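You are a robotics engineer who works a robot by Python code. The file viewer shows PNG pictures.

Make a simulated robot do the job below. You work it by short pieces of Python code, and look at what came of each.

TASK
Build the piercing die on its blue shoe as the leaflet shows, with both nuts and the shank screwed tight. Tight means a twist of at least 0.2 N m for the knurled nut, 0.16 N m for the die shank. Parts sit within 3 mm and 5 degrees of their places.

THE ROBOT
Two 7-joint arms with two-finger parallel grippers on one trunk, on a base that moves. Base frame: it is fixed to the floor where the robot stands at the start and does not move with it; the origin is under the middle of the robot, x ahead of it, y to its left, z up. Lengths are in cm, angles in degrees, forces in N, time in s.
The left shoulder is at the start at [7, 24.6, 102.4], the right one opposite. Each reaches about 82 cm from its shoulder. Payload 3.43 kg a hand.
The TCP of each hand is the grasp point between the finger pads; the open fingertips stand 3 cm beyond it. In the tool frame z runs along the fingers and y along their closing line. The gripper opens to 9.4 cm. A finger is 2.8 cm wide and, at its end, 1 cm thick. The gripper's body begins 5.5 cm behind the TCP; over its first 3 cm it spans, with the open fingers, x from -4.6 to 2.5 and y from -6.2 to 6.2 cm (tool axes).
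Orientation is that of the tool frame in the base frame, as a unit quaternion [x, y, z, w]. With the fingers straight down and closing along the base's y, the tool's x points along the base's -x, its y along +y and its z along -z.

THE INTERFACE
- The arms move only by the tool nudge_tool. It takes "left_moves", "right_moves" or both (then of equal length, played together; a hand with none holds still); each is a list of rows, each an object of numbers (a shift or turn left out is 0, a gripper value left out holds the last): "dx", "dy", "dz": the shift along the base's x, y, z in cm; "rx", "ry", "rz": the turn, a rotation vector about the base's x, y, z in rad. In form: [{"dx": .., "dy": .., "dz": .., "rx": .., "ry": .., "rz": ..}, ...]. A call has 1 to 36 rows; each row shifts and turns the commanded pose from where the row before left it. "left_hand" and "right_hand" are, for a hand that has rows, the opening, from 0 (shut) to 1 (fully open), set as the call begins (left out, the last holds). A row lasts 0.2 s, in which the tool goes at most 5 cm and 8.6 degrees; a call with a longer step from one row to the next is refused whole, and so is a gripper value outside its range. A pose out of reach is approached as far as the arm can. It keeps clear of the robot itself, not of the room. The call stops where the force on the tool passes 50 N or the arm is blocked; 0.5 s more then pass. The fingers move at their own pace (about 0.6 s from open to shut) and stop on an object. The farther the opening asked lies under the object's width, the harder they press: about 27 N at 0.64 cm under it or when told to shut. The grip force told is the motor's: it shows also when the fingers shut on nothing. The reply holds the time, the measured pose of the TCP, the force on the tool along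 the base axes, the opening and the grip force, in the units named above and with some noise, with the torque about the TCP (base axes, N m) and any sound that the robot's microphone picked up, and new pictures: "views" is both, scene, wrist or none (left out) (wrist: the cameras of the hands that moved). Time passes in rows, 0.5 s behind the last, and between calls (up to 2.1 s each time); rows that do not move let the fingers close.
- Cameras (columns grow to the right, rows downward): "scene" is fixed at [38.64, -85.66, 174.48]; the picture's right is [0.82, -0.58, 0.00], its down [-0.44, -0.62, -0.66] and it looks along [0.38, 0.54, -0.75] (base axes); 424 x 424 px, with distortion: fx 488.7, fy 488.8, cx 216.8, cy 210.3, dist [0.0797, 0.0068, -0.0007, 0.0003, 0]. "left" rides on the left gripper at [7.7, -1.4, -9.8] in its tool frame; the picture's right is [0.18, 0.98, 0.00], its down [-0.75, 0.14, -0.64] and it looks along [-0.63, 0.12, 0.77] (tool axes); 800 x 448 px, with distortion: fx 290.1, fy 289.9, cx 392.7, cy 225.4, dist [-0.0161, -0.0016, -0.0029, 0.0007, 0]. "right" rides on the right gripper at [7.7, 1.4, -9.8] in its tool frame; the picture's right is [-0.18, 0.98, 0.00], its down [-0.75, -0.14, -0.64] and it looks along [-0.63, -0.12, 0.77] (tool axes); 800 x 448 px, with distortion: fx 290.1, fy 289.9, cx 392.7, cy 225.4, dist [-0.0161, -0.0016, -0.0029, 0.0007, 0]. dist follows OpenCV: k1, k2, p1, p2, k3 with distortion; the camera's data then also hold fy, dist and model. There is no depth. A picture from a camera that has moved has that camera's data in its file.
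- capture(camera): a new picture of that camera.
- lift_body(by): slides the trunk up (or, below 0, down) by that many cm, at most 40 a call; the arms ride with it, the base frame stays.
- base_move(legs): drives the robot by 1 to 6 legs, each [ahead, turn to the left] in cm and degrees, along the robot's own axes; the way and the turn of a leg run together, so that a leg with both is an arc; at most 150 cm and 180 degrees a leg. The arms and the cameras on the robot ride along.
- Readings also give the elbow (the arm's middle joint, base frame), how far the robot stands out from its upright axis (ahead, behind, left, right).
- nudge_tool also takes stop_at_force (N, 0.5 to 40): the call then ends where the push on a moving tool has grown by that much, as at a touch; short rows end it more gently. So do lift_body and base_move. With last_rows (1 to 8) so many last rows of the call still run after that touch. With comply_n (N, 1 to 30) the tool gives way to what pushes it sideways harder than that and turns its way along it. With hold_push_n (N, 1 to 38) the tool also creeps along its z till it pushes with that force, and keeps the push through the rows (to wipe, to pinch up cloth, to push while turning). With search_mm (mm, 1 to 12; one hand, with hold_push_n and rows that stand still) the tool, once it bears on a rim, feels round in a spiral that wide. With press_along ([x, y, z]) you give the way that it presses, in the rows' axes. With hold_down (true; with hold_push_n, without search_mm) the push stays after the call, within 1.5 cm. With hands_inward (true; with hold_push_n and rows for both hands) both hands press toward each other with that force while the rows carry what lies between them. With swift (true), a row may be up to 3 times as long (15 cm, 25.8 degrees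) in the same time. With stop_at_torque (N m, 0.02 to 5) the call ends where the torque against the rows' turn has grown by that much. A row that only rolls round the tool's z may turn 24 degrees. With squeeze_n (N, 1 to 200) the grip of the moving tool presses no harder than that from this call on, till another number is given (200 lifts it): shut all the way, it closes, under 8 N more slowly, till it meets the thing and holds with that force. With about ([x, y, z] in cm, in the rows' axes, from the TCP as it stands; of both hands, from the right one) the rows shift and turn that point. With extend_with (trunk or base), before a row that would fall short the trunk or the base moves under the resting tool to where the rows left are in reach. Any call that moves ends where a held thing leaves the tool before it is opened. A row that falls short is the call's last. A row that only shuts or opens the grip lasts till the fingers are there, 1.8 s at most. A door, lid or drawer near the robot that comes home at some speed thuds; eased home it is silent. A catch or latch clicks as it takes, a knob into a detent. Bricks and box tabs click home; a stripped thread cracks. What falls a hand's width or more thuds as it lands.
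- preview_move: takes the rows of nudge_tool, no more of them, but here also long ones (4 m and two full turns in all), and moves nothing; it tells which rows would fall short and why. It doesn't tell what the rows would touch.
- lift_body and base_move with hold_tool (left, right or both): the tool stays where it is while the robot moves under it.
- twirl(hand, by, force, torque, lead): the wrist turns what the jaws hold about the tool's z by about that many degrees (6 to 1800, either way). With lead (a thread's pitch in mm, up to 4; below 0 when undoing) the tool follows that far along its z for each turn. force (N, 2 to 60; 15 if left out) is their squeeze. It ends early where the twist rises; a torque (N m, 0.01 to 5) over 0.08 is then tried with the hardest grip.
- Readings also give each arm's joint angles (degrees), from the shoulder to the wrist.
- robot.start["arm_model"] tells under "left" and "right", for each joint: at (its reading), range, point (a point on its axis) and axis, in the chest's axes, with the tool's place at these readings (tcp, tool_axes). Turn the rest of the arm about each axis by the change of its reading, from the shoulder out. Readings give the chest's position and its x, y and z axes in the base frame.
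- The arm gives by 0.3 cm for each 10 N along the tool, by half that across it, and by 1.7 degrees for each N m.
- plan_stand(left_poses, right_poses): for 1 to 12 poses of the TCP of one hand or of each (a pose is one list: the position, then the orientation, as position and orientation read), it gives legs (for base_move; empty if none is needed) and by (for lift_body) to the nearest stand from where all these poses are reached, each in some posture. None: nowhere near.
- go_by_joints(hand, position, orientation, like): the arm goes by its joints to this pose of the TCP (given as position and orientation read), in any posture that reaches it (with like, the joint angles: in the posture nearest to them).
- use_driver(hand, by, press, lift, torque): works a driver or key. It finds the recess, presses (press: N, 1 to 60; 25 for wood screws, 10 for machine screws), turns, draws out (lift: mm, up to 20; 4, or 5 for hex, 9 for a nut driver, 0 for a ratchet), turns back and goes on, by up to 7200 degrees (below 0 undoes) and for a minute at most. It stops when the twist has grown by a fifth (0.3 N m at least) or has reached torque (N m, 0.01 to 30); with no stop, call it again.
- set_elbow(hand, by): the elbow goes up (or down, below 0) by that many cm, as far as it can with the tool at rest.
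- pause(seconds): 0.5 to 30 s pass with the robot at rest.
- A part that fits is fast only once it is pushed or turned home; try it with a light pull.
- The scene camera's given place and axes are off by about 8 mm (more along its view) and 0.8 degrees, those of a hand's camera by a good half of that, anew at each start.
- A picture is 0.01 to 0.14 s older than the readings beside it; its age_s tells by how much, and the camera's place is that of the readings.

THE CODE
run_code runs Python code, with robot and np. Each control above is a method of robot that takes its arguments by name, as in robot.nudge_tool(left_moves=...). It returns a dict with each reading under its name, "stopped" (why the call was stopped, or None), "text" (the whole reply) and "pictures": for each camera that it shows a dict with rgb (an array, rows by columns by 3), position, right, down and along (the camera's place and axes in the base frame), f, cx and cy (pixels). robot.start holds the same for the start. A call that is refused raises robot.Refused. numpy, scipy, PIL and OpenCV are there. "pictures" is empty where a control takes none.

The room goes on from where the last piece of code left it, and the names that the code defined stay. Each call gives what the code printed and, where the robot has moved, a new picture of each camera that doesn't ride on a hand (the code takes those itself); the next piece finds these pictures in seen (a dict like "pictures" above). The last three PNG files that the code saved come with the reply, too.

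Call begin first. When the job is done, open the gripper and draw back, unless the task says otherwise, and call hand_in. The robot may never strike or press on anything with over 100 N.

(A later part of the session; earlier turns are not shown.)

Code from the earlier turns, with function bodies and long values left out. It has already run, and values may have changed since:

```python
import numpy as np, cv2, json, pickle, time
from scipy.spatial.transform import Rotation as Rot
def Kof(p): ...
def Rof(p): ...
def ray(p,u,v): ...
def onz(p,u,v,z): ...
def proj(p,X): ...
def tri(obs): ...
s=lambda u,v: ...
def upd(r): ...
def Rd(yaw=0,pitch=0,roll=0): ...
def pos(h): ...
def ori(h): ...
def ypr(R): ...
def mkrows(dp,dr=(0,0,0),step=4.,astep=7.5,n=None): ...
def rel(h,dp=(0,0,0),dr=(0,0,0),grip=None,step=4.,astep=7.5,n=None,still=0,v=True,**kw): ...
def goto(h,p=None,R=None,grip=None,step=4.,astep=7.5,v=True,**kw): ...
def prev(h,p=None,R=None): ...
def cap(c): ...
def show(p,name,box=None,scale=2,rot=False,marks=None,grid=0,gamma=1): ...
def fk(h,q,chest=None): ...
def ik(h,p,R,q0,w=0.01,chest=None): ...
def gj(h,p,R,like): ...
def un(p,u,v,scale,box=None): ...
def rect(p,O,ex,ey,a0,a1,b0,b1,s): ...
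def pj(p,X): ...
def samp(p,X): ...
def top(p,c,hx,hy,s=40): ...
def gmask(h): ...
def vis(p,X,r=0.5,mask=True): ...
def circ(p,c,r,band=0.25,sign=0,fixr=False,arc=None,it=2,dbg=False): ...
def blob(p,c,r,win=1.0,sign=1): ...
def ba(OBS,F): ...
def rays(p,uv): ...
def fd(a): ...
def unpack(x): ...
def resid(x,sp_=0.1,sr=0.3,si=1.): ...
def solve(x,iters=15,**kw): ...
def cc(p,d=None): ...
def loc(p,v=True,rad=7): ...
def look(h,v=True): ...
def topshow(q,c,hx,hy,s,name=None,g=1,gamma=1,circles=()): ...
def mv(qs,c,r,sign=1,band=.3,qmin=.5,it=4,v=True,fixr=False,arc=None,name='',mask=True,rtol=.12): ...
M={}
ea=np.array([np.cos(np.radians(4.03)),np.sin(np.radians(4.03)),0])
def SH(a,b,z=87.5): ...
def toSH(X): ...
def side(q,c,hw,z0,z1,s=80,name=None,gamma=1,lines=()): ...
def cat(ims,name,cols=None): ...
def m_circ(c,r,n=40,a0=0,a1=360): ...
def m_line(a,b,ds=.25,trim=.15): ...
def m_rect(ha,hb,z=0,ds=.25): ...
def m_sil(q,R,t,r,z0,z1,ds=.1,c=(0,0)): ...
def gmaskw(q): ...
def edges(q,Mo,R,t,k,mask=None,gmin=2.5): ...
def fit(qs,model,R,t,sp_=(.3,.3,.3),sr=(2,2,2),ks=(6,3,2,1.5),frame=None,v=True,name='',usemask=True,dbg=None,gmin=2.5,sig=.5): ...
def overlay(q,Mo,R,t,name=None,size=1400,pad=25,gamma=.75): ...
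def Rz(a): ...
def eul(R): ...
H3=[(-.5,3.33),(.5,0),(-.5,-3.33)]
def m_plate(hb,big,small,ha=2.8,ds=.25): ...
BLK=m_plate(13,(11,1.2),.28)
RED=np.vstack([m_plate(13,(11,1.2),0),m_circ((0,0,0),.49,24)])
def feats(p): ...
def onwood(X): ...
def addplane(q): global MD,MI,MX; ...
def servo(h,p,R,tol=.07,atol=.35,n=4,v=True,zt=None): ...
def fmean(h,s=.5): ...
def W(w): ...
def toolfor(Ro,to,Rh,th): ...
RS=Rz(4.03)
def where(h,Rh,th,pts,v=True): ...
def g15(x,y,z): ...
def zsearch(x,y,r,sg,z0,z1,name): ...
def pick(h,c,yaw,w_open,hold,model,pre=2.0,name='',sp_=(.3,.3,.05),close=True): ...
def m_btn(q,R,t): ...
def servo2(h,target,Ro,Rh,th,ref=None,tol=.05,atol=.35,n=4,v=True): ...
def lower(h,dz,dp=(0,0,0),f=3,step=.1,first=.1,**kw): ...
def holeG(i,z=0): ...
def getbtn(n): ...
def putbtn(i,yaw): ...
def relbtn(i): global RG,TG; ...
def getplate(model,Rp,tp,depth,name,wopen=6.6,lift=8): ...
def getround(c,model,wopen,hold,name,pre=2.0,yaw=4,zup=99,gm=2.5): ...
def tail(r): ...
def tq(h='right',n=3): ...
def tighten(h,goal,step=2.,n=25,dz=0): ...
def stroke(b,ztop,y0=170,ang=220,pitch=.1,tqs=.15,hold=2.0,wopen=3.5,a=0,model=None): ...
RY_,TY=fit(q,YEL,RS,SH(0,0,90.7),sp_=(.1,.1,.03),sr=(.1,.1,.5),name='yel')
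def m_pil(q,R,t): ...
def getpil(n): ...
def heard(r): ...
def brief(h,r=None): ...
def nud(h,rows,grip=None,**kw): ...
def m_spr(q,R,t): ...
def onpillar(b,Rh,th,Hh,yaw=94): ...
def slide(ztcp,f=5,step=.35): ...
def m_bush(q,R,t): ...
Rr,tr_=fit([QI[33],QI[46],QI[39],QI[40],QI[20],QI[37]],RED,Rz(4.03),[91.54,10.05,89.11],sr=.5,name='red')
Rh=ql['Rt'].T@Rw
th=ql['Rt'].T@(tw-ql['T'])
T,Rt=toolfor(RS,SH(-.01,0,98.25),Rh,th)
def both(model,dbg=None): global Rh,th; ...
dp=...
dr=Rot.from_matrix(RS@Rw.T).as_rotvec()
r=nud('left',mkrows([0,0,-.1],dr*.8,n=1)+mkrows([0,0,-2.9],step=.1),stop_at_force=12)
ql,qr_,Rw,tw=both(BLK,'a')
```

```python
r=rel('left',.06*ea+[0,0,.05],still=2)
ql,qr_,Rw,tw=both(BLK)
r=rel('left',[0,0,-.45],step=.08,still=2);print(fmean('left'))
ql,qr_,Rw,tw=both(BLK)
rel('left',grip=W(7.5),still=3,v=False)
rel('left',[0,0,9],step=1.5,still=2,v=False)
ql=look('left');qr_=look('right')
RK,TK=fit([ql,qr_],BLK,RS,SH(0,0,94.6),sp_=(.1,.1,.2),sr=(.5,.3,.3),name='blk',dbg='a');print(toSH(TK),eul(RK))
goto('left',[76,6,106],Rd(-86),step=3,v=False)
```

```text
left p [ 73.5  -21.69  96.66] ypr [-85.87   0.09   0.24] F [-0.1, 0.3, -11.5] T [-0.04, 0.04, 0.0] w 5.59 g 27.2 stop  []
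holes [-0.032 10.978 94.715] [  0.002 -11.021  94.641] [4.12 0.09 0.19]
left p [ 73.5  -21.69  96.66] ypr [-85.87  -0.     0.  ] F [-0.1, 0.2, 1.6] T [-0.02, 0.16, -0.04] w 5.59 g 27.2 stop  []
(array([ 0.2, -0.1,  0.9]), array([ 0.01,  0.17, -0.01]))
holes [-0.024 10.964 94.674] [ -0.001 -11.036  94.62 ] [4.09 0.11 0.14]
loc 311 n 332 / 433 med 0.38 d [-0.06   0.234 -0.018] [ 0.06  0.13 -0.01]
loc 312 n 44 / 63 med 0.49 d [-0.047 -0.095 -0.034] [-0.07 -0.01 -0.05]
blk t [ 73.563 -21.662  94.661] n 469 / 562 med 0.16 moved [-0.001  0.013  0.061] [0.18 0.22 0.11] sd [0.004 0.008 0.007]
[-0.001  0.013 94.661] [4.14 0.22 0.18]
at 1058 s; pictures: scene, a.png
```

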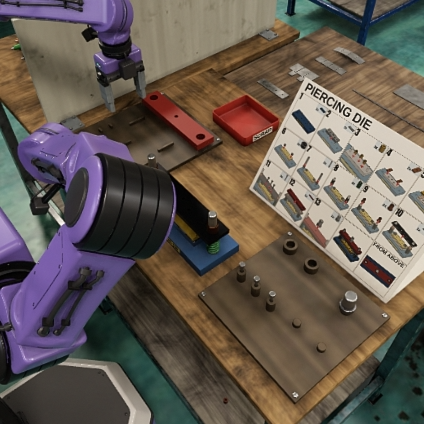

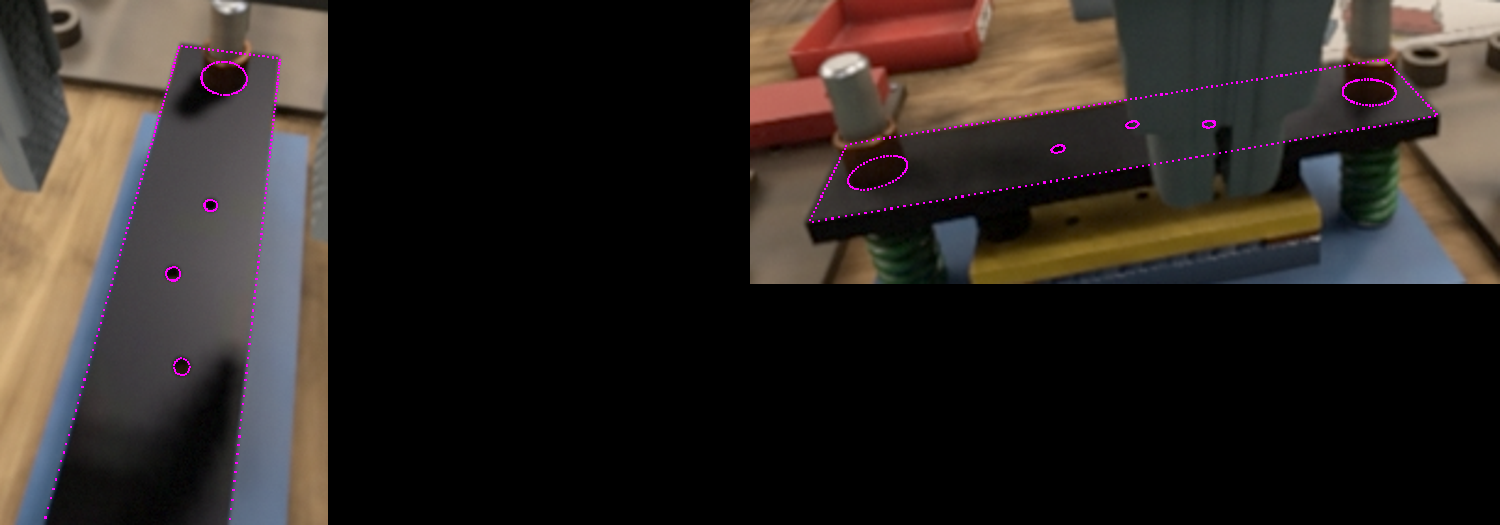

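```python
def m_head(q,R,t): return np.vstack([m_circ((0,0,0),.59,40),m_sil(q,R,t,.595,-.7,-.08,.08),m_sil(q,R,t,.26,-2.3,-1.6,.08)])
def m_pun(q,R,t,L=5.55):
    e=R.T@(q['position']-t);a=np.degrees(np.arctan2(e[1],e[0]))
    return np.vstack([m_circ((0,0,0),.59,40),m_sil(q,R,t,.26,-L+.1,-1.6,.08),m_circ((0,0,-L),.25,14,a-80,a+90)])
def getpunch(n):
    c=M[n][0].copy();c[2]=91.72
    Rh,th=getround(c,m_head,2.4,2.35,n,pre=2.0,zup=99)
    r=rel('right',[0,0,3.6],step=.3,stop_at_force=6,v=False)
    assert not r['stopped']
    rel('right',[0,0,3],step=1.5,still=2,v=False)
    q=look('right',False);Rh,th=fit(q,m_pun,Rh,th,sp_=(.05,.03,.02),sr=(.7,.5,.01),frame='tool',name='inhand',ks=(4,2.5,1.5),dbg='a');print(eul(Rh),'tip',th+Rh@[0,0,-5.55])
    return Rh,th
goto('right',[62,-42,104],Rd(4,5),step=3,v=False)
Rh,th=getpunch('p1')
```

```text
p1 t [ 75.49  -41.558  91.719] n 29 / 63 med 0.68 moved [ 0.013  0.019 -0.001] [ 0.  0. -0.] sd [0.018 0.009 0.03 ]
right p [ 75.5  -41.54  94.2 ] ypr [ 3.78  0.11 -0.12] F [0.5, 0.0, 0.8] T [-0.01, -0.02, 0.02] w 2.34 g 0.1 stop  []
p1 t [ 75.429 -41.578  91.718] n 38 / 64 med 0.44 moved [-0.061 -0.02  -0.001] [-0.  0.  0.] sd [0.024 0.008 0.029]
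in tool [ 0.112 -0.022  2.418]
right p [ 75.51 -41.54  94.2 ] ypr [ 3.78  0.11 -0.12] F [0.9, -0.3, 0.2] T [-0.03, -0.01, 0.0] w 1.08 g 27.2 stop  []
gripped t [0.127 0.024 2.419] n 12 / 15 med 0.27 moved [-0.015  0.004 -0.001] [ 0. -0.  0.] sd [0.022 0.014 0.02 ]
inhand t [0.093 0.053 2.42 ] n 103 / 110 med 0.06 moved [ 0.034  0.03  -0.001] [-1.09 -0.75  0.  ] sd [0.024 0.012 0.019]
[179.9    0.67 178.97] tip [ 0.027 -0.046  7.969]
at 1069 s; pictures: scene, a.png
```

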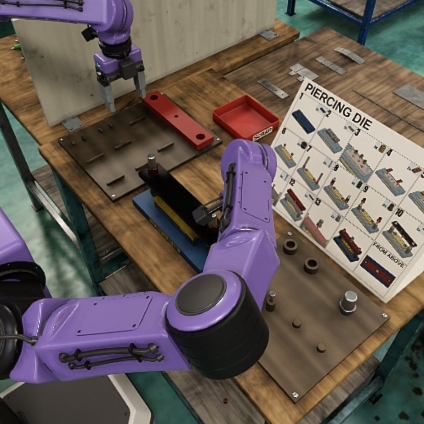

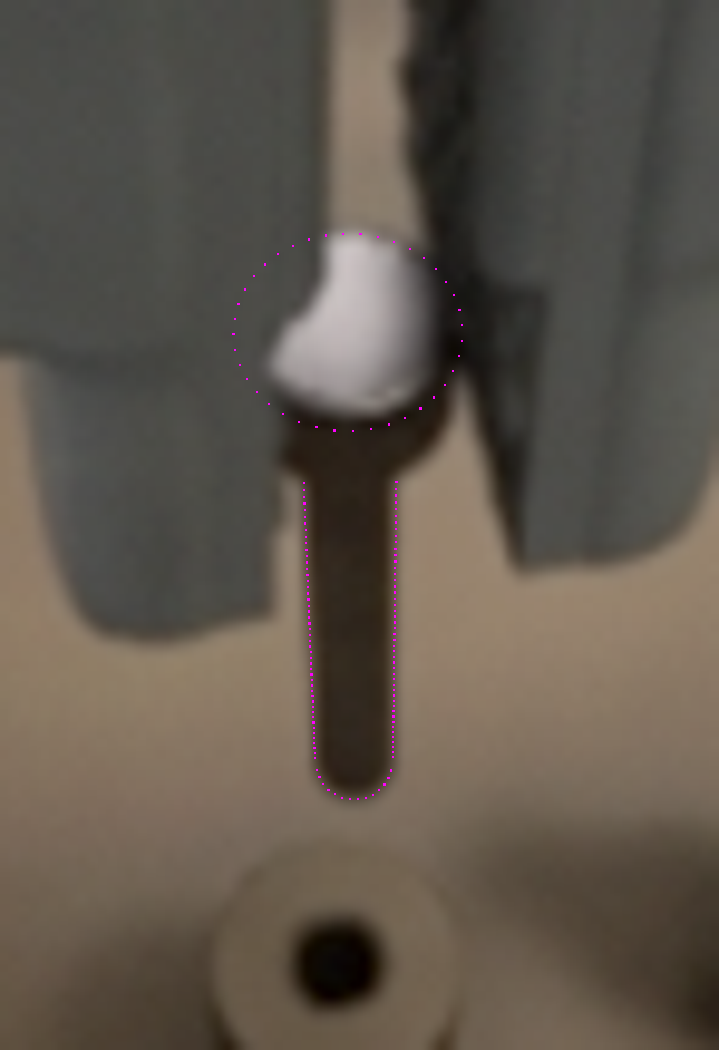

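```python
def holeK(i,z=0): return TK+RK@np.array([*H3[i],z])
goto('left',[62,-2,106],Rd(-45,10),grip=1,step=3,v=False)
goto('left',[62,-7,101],Rd(-45,22),step=3,v=False)
def over(i,gap=1.0,L=5.55):
    goto('right',[pos('right')[0],pos('right')[1],109.5],step=3,v=False)
    Ro=Rz(4);T,Rt=toolfor(Ro,holeK(i)+[0,0,L+gap],Rh,th)
    goto('right',[T[0],T[1],109.5],Rt,step=3,v=False)
    goto('right',T,Rt,step=2,still=3,v=False)
over(0)
q=look('right');ql=look('left')
Rw=q['Rt']@Rh;tw=q['T']+q['Rt']@th
show(ql,'a',rot=True,scale=3,box=(200,0,650,300))
cat([side(ql,tw,1.5,93.5,102,110,gamma=.7,lines=(-.26,.26))],'b');print(toSH(tw),toSH(tw+Rw@[0,0,-5.55]))
```

```text
loc 317 n 128 / 159 med 0.3 d [0.001 0.046 0.116] [-0.06  0.01 -0.01]
loc 318 n 30 / 46 med 0.5 d [-0.077  0.079 -0.016] [ 0.01 -0.02  0.06]
[ -0.483   3.268 101.299] [-0.493  3.263 95.749]
at 1077 s; pictures: scene, a.png, b.png
```

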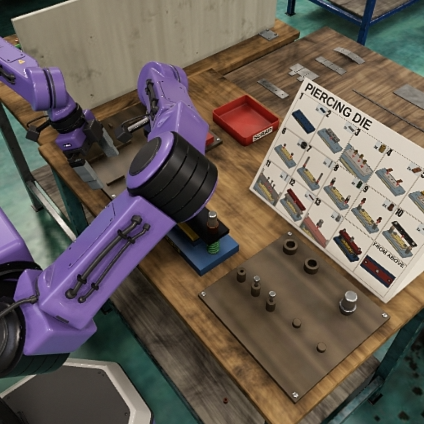

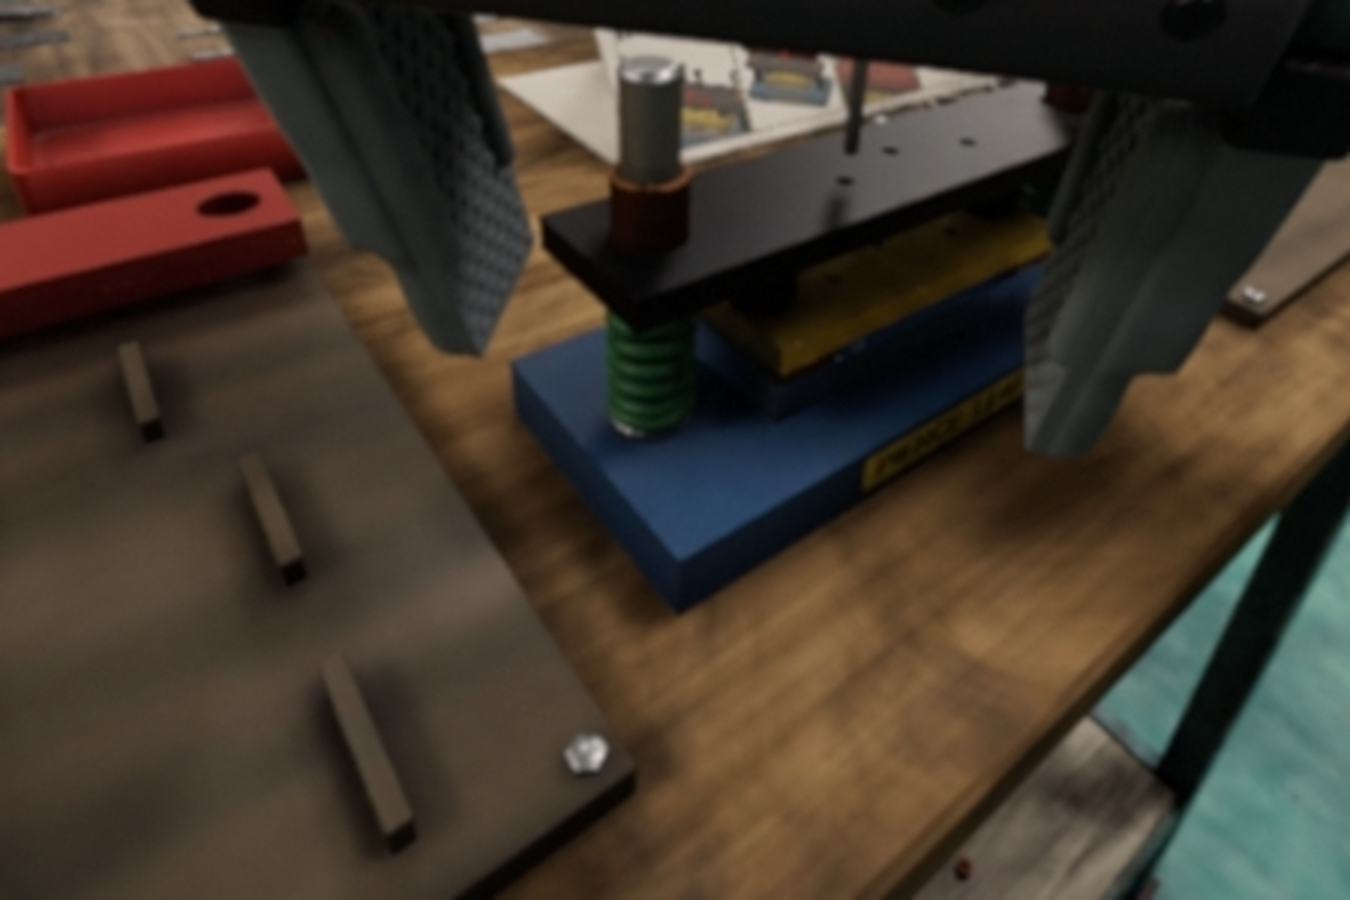

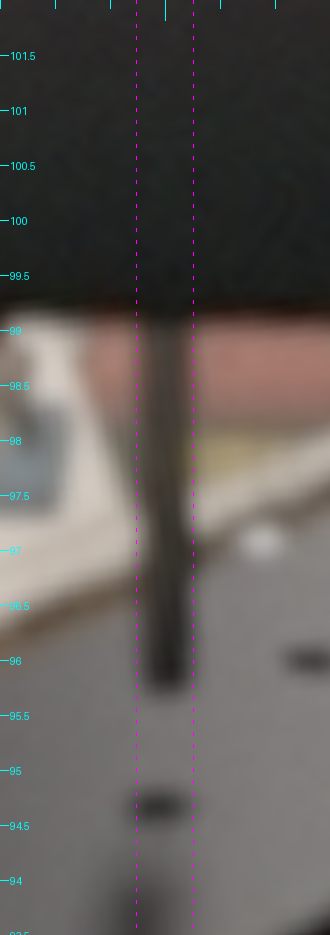

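```python
def startpunch(i):
    q,dp=servo2('right',holeK(i)+[0,0,5.55+.25],Rz(4),Rh,th,ref=(BLK,RK,TK),n=5,tol=.04,atol=.35)
    r=lower('right',1.2,dp,f=3,step=.07)
    q,o=where('right',Rh,th,[(0,0,-5.55)]);print('hole',toSH(holeK(i)),fmean('right'))
    ql=look('left',False);cat([side(ql,holeK(i),1.5,89,99,90,gamma=.6,lines=(-.26,.26)),overlay(q,m_pun(q,q['Rt']@Rh,q['T']+q['Rt']@th),q['Rt']@Rh,q['T']+q['Rt']@th,gamma=.55,size=1250)],'a')
    return o[0],r
o,r=startpunch(0)
```

```text
servo 3 err [-0.007 -0.023  0.002] [ 0.04 -0.13  0.19] bias [ 0.016  0.03  -0.013]
right p [ 73.06 -18.46 101.78] ypr [ 3.79 -0.77  0.94] F [0.0, 0.4, 0.7] T [0.0, 0.0, 0.02] w 1.08 g 27.0 stop  []
where [-0.458  3.31  93.771] [ 3.82  0.12 -0.05]
hole [-0.507  3.342 94.673] (array([ 0.4, -0.6,  0.3]), array([ 0.02, -0.01,  0.04]))
at 1083 s; pictures: scene, a.png
```

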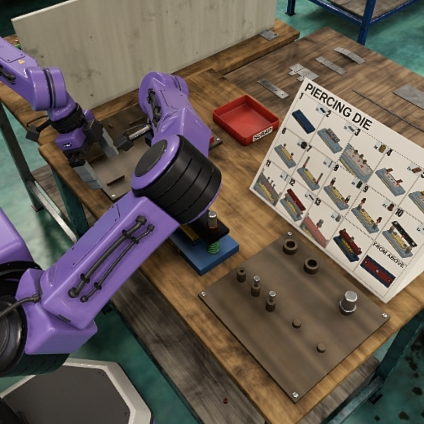

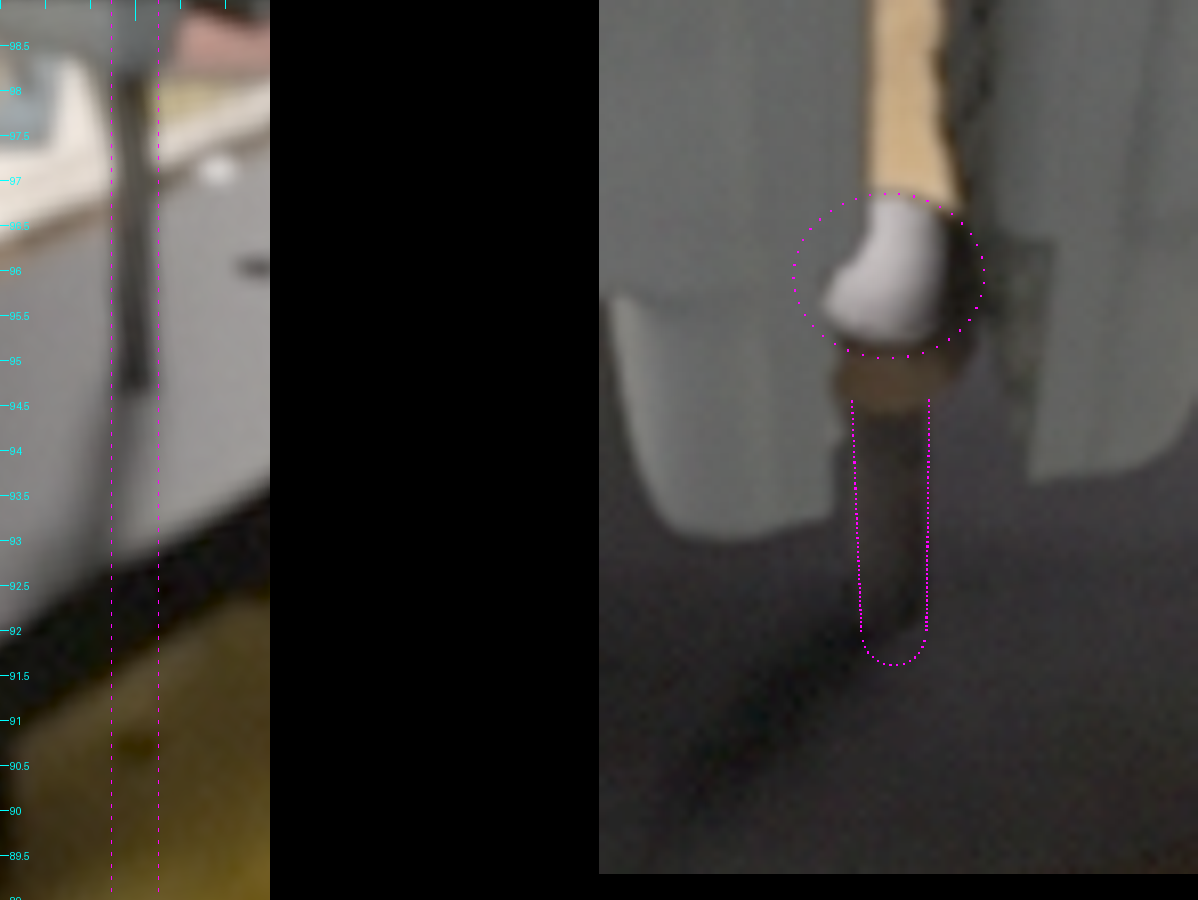

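```python
def finishpunch(i,o):
    tgt=(holeK(i)+TY+RY_@np.array([*H3[i],0]))/2
    r=lower('right',o[2]-91.0,tgt-SH(*o[:2]),f=4,step=.12)
    q,o=where('right',Rh,th,[(0,0,-5.55)]);o=o[0]
    if r['stopped']:return o,r
    r=lower('right',o[2]-89.6,tgt-SH(*o[:2]),f=4,step=.07)
    q,o=where('right',Rh,th,[(0,0,-5.55),(0,0,0)]);print(fmean('right'))
    ql=look('left',False);cat([side(ql,holeK(i),2.5,89,99,90,gamma=.5,lines=(-.26,.26)),overlay(q,m_pun(q,q['Rt']@Rh,q['T']+q['Rt']@th),q['Rt']@Rh,q['T']+q['Rt']@th,gamma=.55,size=1250)],'a')
    return o[0],r
o,r=finishpunch(0,o)
```

```text
right p [ 72.99 -18.42  98.92] ypr [ 3.79 -0.77  0.94] F [0.0, -0.7, -0.7] T [-0.02, 0.0, -0.03] w 1.08 g 27.6 stop  []
where [-0.502  3.389 90.916] [ 3.8   0.16 -0.02]
right p [ 72.99 -18.52  97.89] ypr [ 3.79 -0.77  0.94] F [-1.2, 0.0, 0.6] T [-0.01, -0.02, 0.04] w 1.08 g 26.9 stop stopped in row 17 (right hand): the force on the tool change []
where [-0.509  3.352 89.941] [-0.494  3.355 95.491] [ 3.81  0.16 -0.03]
(array([0. , 0.3, 0. ]), array([-0.01, -0.03,  0.  ]))
at 1093 s; pictures: scene, a.png
```

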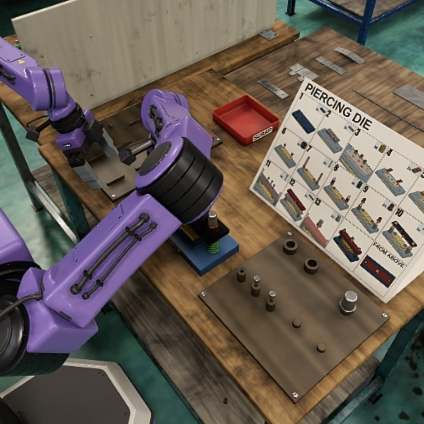

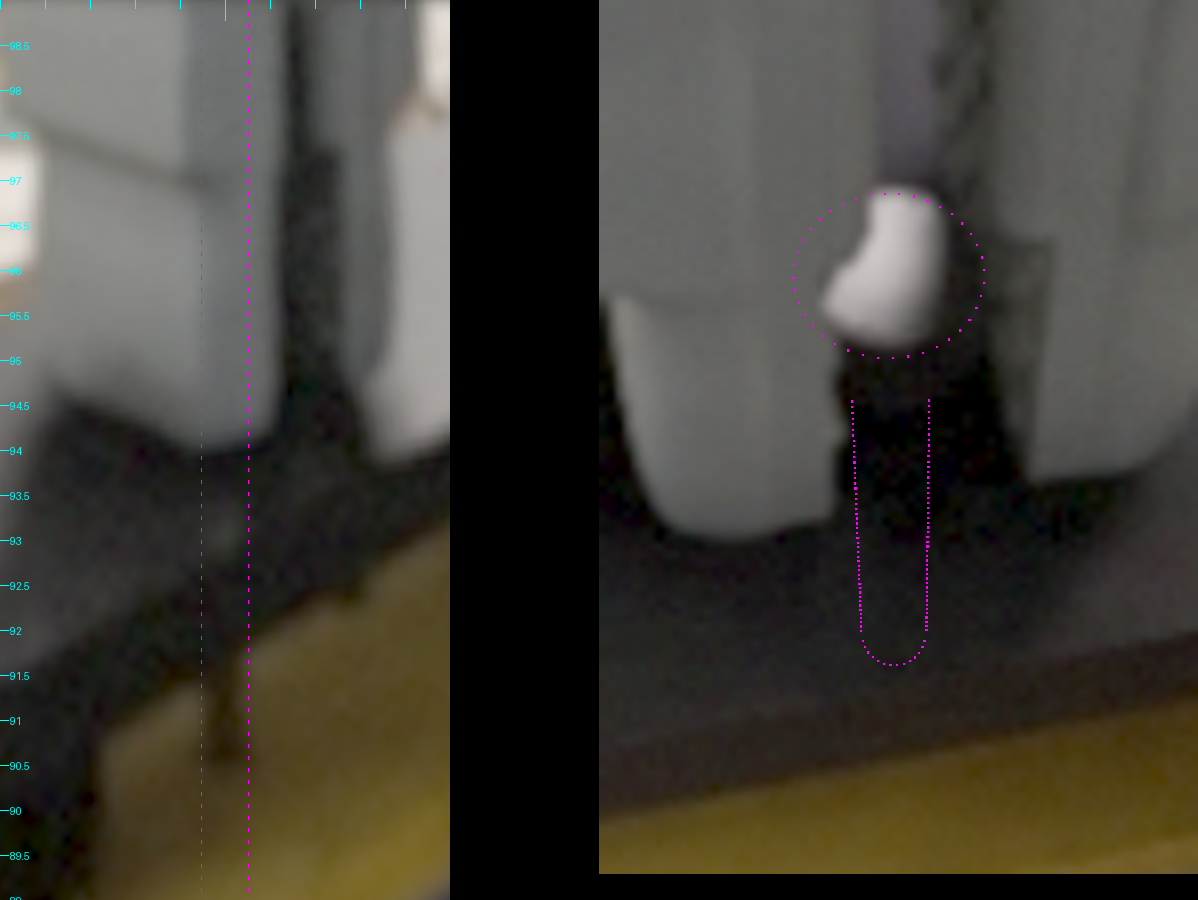

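```python
def relpunch():
    rel('right',grip=W(2.2),still=3,v=False)
    rel('right',[0,0,7],step=1.5,still=1,v=False)
relpunch()
q=look('right',False);fit(q,m_circ((0,0,0),.59,40),np.eye(3),holeK(0)+[0,0,.8],sp_=(.03,.03,.3),sr=.01,name='head0')
goto('right',[74,-42,105],Rd(4),step=3,v=False)
Rh,th=getpunch('p2')
over(1,.8)
o,r=startpunch(1)
if not r['stopped']: o,r=finishpunch(1,o)
```

```text
head0 t [ 72.825 -18.347  95.587] n 35 / 40 med 0.17 moved [0.    0.03  0.114] [-0. -0. -0.] sd [0.028 0.012 0.074]
p2 t [ 75.812 -46.033  91.719] n 31 / 66 med 0.64 moved [ 0.019  0.035 -0.001] [0. 0. 0.] sd [0.019 0.009 0.03 ]
right p [ 75.95 -46.18  94.28] ypr [ 3.9  -0.11  0.23] F [-0.6, -0.2, 0.5] T [-0.02, 0.01, 0.0] w 2.36 g 0.0 stop  []
p2 t [ 75.805 -45.982  91.715] n 35 / 65 med 0.44 moved [-0.006  0.051 -0.003] [-0.  0. -0.] sd [0.021 0.008 0.029]
in tool [0.09  0.069 2.401]
right p [ 75.94 -46.17  94.26] ypr [ 3.78  0.23 -0.01] F [0.6, 0.2, -0.4] T [0.02, 0.0, 0.05] w 1.07 g 27.2 stop  []
gripped t [0.061 0.016 2.4  ] n 9 / 19 med 0.62 moved [ 0.029 -0.004  0.001] [-0.  0. -0.] sd [0.018 0.012 0.02 ]
inhand t [0.06  0.026 2.4  ] n 96 / 102 med 0.07 moved [0.001 0.009 0.   ] [-0.14 -0.26  0.  ] sd [0.017 0.012 0.019]
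[179.81   0.02 179.91] tip [0.058 0.017 7.95 ]
servo 5 err [-0.05  -0.038 -0.021] [ 0.05 -0.17 -0.03] bias [ 0.016  0.036 -0.034]
right p [ 74.06 -21.69 101.76] ypr [ 3.9  -0.22  0.24] F [1.3, 0.5, 0.4] T [0.02, 0.02, -0.03] w 1.07 g 27.5 stop  []
where [ 0.498 -0.012 93.764] [ 4.08  0.17 -0.03]
hole [ 0.499  0.014 94.659] (array([ 0. , -0.2, -0.4]), array([ 0.03, -0.02,  0.03]))
right p [ 74.25 -21.54  98.81] ypr [ 3.9  -0.22  0.24] F [-0.1, -0.3, -0.1] T [0.0, -0.01, 0.02] w 1.07 g 27.0 stop  []
where [ 0.507  0.07  90.863] [ 4.04  0.18 -0.04]
right p [ 74.13 -21.64  97.97] ypr [ 3.9  -0.22  0.24] F [0.2, -0.6, 0.5] T [-0.02, -0.03, 0.01] w 1.07 g 27.3 stop stopped in row 18 (right hand): the force on the tool change []
where [ 0.509  0.011 89.951] [ 0.531  0.014 95.501] [ 4.06  0.23 -0.04]
(array([-1. , -0.7,  0.2]), array([-0.02,  0.03,  0.  ]))
at 1130 s; pictures: scene, a.png
```

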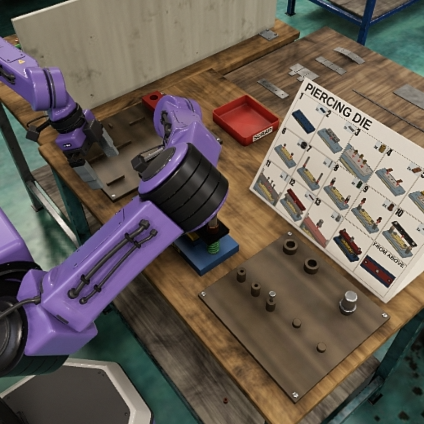

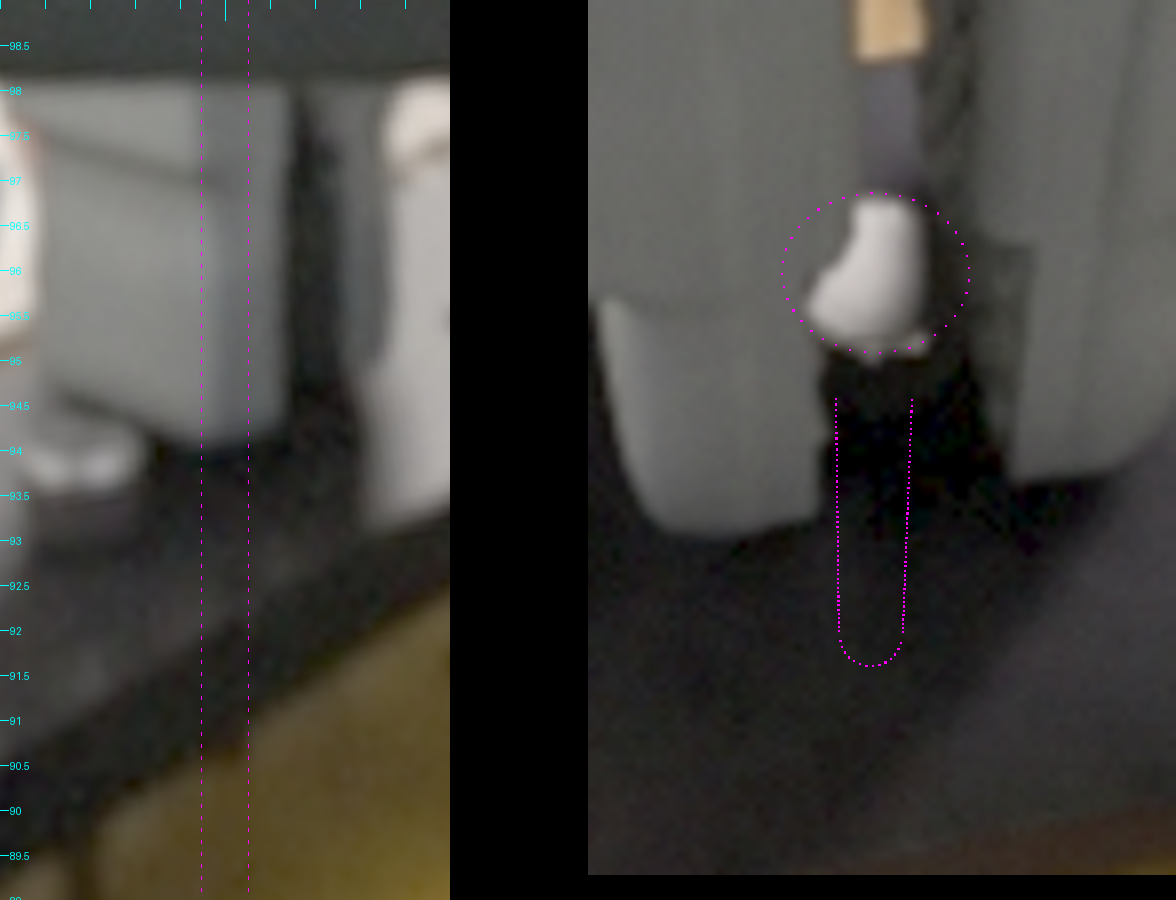

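```python
relpunch()
goto('right',[75,-46,105],Rd(4),step=3,v=False)
Rh,th=getpunch('p3')
over(2,.8)
o,r=startpunch(2)
if not r['stopped']: o,r=finishpunch(2,o)
```

```text
p3 t [ 76.114 -50.511  91.717] n 36 / 70 med 0.54 moved [ 0.001  0.038 -0.003] [-0.  0.  0.] sd [0.02 0.01 0.03]
right p [ 76.11 -50.59  94.14] ypr [ 4.47 -0.1   0.35] F [-0.1, 0.2, 0.2] T [0.0, 0.01, -0.01] w 2.37 g 0.1 stop  []
p3 t [ 76.058 -50.512  91.717] n 33 / 65 med 0.55 moved [-0.056 -0.     0.   ] [-0.  0.  0.] sd [0.026 0.009 0.03 ]
in tool [0.049 0.09  2.39 ]
right p [ 76.05 -50.6   94.11] ypr [ 4.47 -0.1   0.35] F [0.7, -0.4, 0.3] T [-0.01, -0.02, 0.03] w 1.03 g 27.4 stop  []
gripped t [0.031 0.026 2.39 ] n 11 / 15 med 0.18 moved [ 0.018  0.006 -0.   ] [ 0. -0.  0.] sd [0.021 0.013 0.02 ]
inhand t [-0.02   0.033  2.386] n 88 / 99 med 0.09 moved [0.051 0.007 0.004] [-0.09 -0.45  0.  ] sd [0.033 0.013 0.02 ]
[-179.6     0.6   179.63] tip [-0.078 -0.003  7.935]
servo 5 err [ 0.021 -0.003 -0.007] [0.12 0.14 0.09] bias [ 0.024  0.033 -0.038]
right p [ 73.35 -24.92 101.6 ] ypr [ 4.24 -0.33  0.36] F [-0.5, -0.6, -0.5] T [-0.01, 0.02, 0.0] w 1.03 g 27.5 stop  []
where [-0.411 -3.252 93.675] [ 3.93 -0.11 -0.16]
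hole [-0.495 -3.318 94.653] (array([-0.2, -0.2, -0.1]), array([-0.02,  0.  ,  0.01]))
right p [ 73.2  -25.07  98.8 ] ypr [ 4.24 -0.33  0.36] F [0.1, 0.5, -0.8] T [-0.03, -0.02, -0.01] w 1.03 g 26.9 stop  []
where [-0.481 -3.333 90.888] [ 3.93 -0.08 -0.11]
right p [ 73.24 -25.04  97.81] ypr [ 4.36 -0.78  0.49] F [0.4, -0.3, 0.7] T [-0.01, -0.04, -0.05] w 1.03 g 27.2 stop stopped in row 18 (right hand): the force on the tool change []
where [-0.497 -3.294 89.839] [-0.48  -3.309 95.389] [3.95 0.17 0.15]
(array([-0.2, -0.4,  1.1]), array([-0.01, -0.02,  0.  ]))
at 1167 s; pictures: scene, a.png
```

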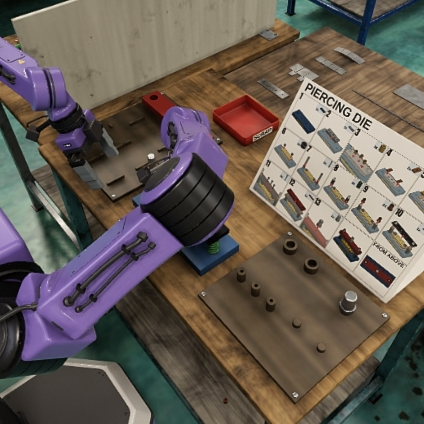

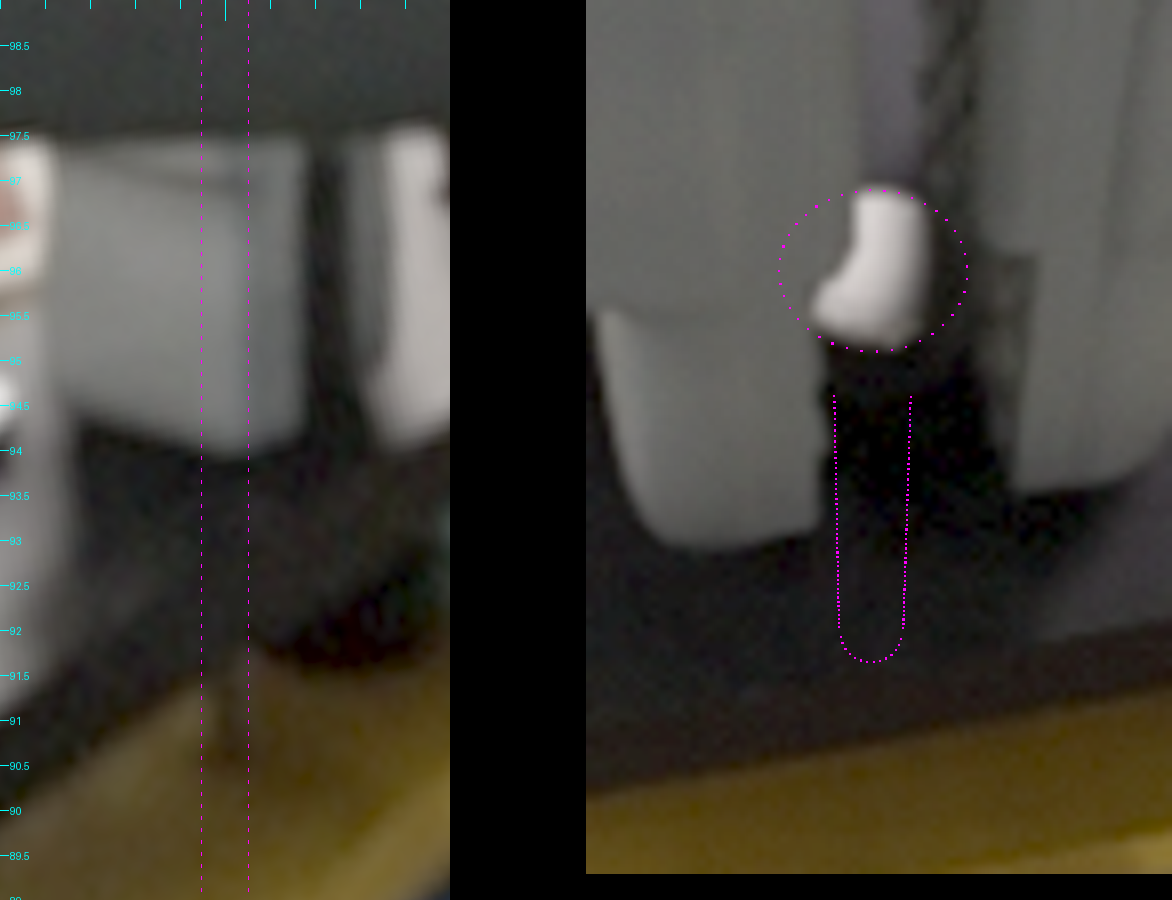

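```python
relpunch()
q0=look('right',False)
goto('left',[64,4,106],Rd(-45,5),step=3,v=False);goto('left',[80,8,103],Rd(-86),step=3,v=False)
goto('right',[64,-24,105],Rd(4,10),grip=1,step=3,v=False)
goto('right',[63,-22.5,97],Rd(4,35),step=3,still=3);q=look('right')
show(q,'a',rot=True,scale=3.5,box=(220,20,600,280),gamma=.7)
for i in range(3):
    R_,t_=fit([q,q0],np.vstack([m_circ((0,0,0),.59,40)]),np.eye(3),holeK(i)+[0,0,.8],sp_=(.05,.05,.3),sr=.01,name='head');print(toSH(t_))
cat([side(q,holeK(i),1.5,89,97,110,gamma=.55) for i in range(3)],'b')
```

```text
right p [ 62.98 -22.51  97.08] ypr [ 3.9  34.95  0.21] F [-0.6, 0.2, 0.1] T [0.01, -0.03, 0.0] w 9.4 g 0.0 stop  []
loc 360 n 19 / 50 med 1.08 d [-0.076 -0.018 -0.006] [ 0.05 -0.01 -0.05]
head t [ 72.88  -18.346  95.392] n 54 / 79 med 0.27 moved [ 0.055  0.031 -0.081] [ 0. -0.  0.] sd [0.013 0.011 0.013]
[-0.45   3.369 95.392]
head t [ 74.08  -21.615  95.416] n 57 / 79 med 0.41 moved [ 0.018  0.011 -0.043] [-0. -0.  0.] sd [0.015 0.012 0.016]
[ 0.518  0.024 95.416]
head t [ 73.295 -25.003  95.444] n 64 / 78 med 0.24 moved [-0.009  0.016 -0.009] [-0. -0. -0.] sd [0.013 0.012 0.013]
[-0.503 -3.301 95.444]
at 1176 s; pictures: scene, a.png, b.png
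```

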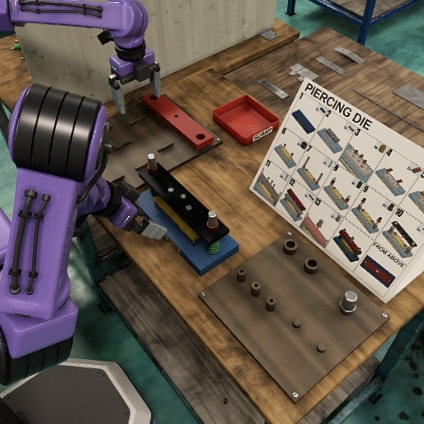

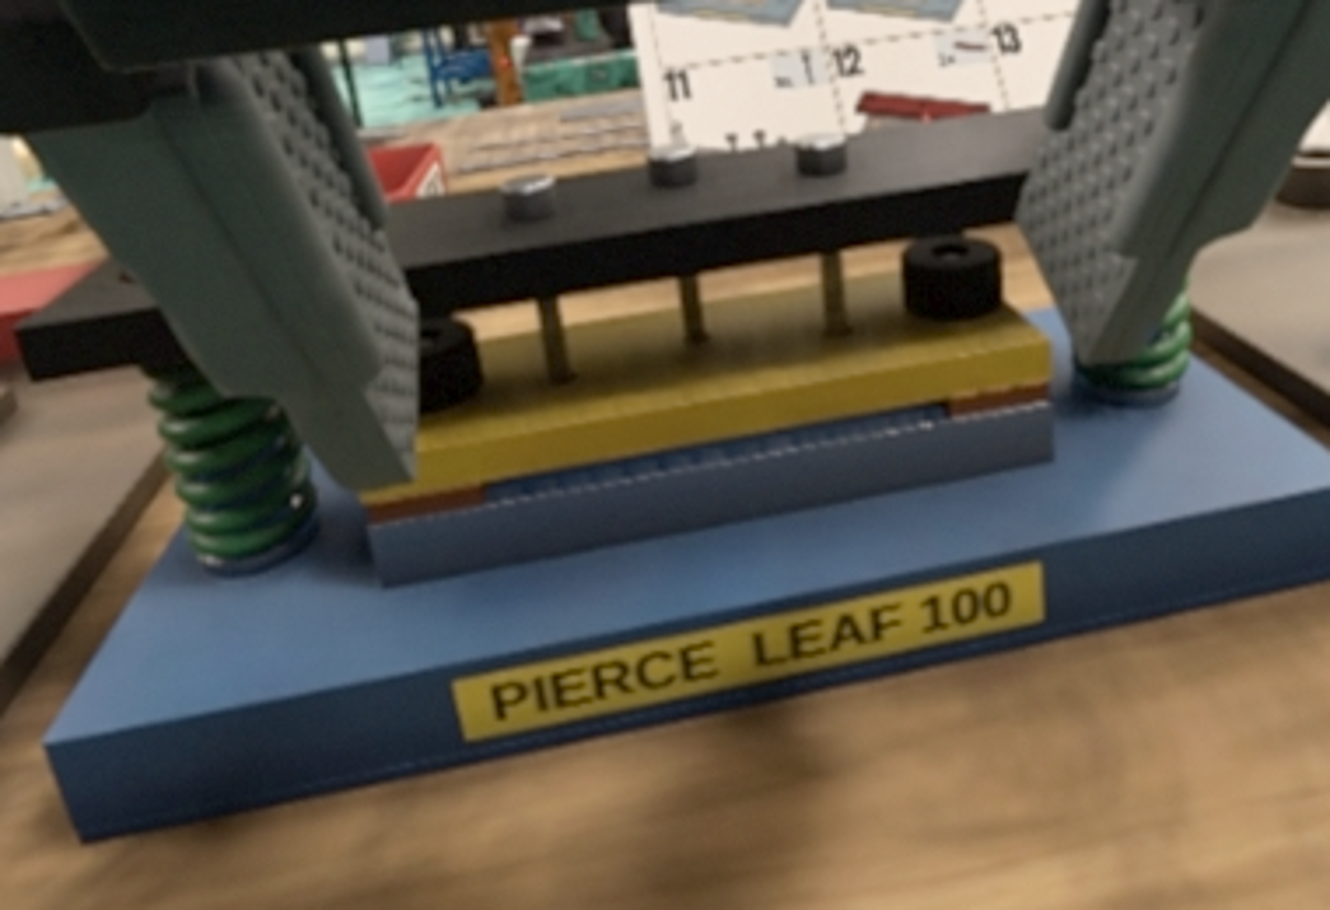

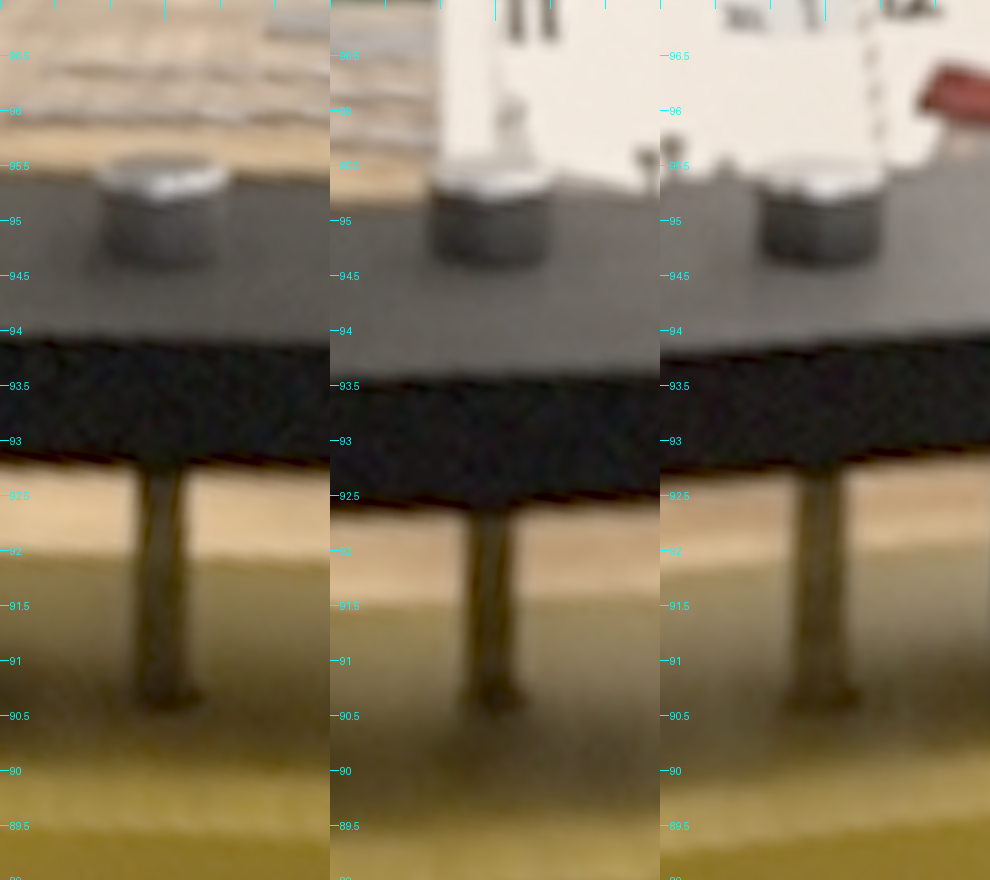

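```python
goto('right',[58,-24,104],Rd(4,25),grip=.02,step=3,v=False)
Rh,th=getplate(RED,Rz(4.0),tr_,1.65,'red')
```

```text
loc 361 n 3 / 10 med 1.0 d [-0.022  0.038 -0.013] [0.02 0.04 0.02]
red t [91.559  9.964 88.924] n 154 / 168 med 0.11 moved [ 0.021 -0.093 -0.174] [0.18 0.03 0.08] sd [0.004 0.018 0.017]
[4.08 0.03 0.18]
left p [91.57  9.93 90.2 ] ypr [-86.35  -0.16   0.01] F [-0.3, -0.2, -0.1] T [-0.01, 0.01, 0.01] w 6.59 g 0.0 stop  []
left p [91.56  9.9  90.2 ] ypr [-86.35  -0.17  -0.16] F [-1.8, 0.8, 0.9] T [0.05, -0.1, 0.0] w 5.62 g 26.7 stop  []
loc: few matches 3
inhand t [0.007 0.017 1.303] n 78 / 100 med 0.19 moved [0.087 0.008 0.02 ] [-0.15 -0.01 -0.35] sd [0.008 0.024 0.025]
[ 89.99   0.08 179.77]
left p [91.55  9.98 91.9 ] ypr [-86.19  -0.17  -0.16] F [-0.7, 0.1, -6.5] T [0.0, -0.03, 0.04] w 5.62 g 26.8 stop  []
(array([ 0.5,  0.4, -7. ]), array([-0.02,  0.  ,  0.02]))
loc: few matches 5
inhand t [0.009 0.024 1.315] n 79 / 99 med 0.15 moved [ 0.007  0.002 -0.012] [ 0.08 -0.    0.03] sd [0.007 0.022 0.023]
[ 89.96   0.09 179.86]
at 1186 s; pictures: scene, a.png
```

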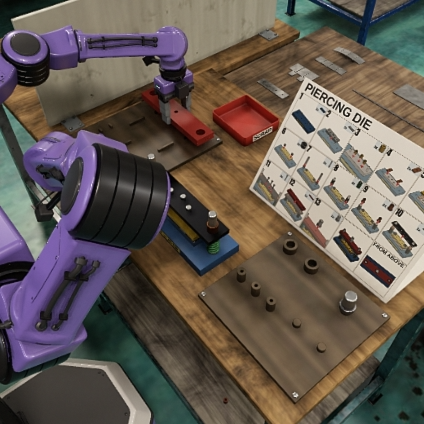

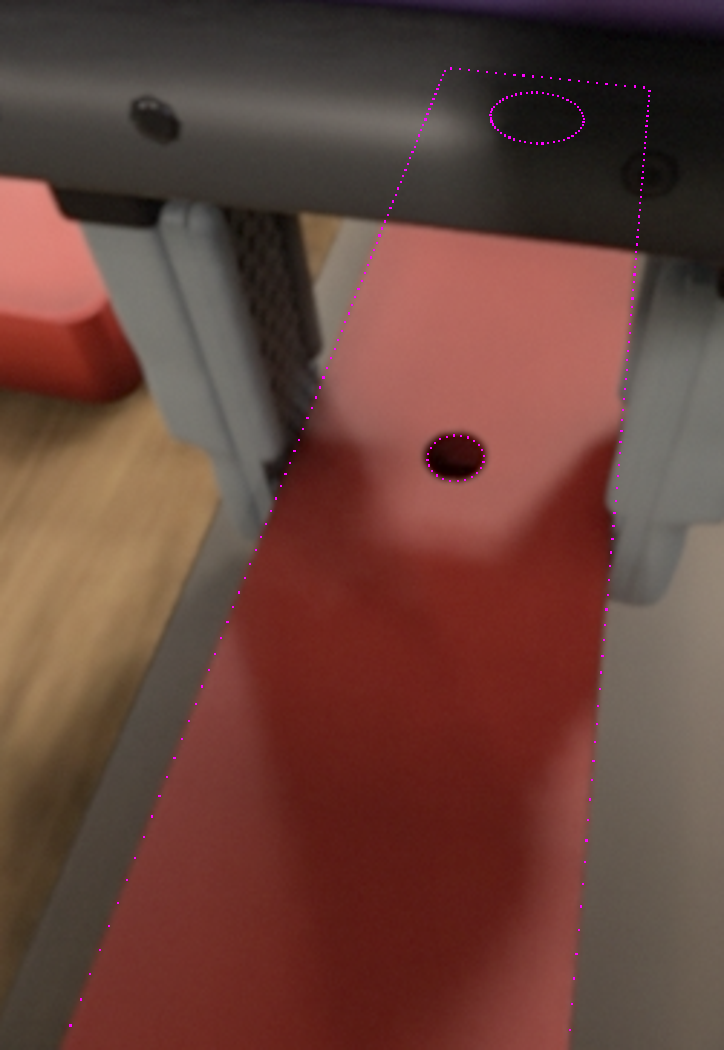

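```python
rel('left',[0,0,105.5-pos('left')[2]],step=1.5,v=False)
T,Rt=toolfor(RS,SH(0,0,103.6),Rh,th)
goto('left',T,Rt,step=2,still=2)
goto('right',[58,-24,107],Rd(4,25),step=3,still=3,v=False)
ql=look('left');qr_=look('right')
Rw,tw=fit([ql,qr_],RED,ql['Rt']@Rh,ql['T']+ql['Rt']@th,sp_=(.1,.2,.1),sr=(.5,.3,.3),name='both',dbg='a');print(toSH(tw),eul(Rw))
print(ql['Rt'].T@(tw-ql['T']),eul(ql['Rt'].T@Rw))
cat([side(qr_,tw+Rw@[-2.8,b,0],2,100,105,130,gamma=.7) for b in(13,-13)],'b')
```

```text
left p [ 73.51 -21.7  104.94] ypr [-85.7   -0.33  -0.15] F [-0.5, -1.2, -6.0] T [0.01, -0.03, -0.01] w 5.62 g 26.8 stop  []
loc 364 n 293 / 364 med 0.34 d [-0.166  0.223  0.028] [0.   0.17 0.01]
loc 365 n 39 / 68 med 0.56 d [ 0.057 -0.035 -0.033] [-0.01 -0.   -0.03]
both t [ 73.546 -21.673 103.734] n 224 / 324 med 0.27 moved [-0.002  0.023  0.075] [-0.05 -0.04 -0.04] sd [0.006 0.013 0.007]
[ -0.019   0.004 103.734] [4.41 0.09 0.17]
[0.032 0.022 1.241] [ 90.     0.13 179.81]
at 1196 s; pictures: scene, a.png, b.png
```

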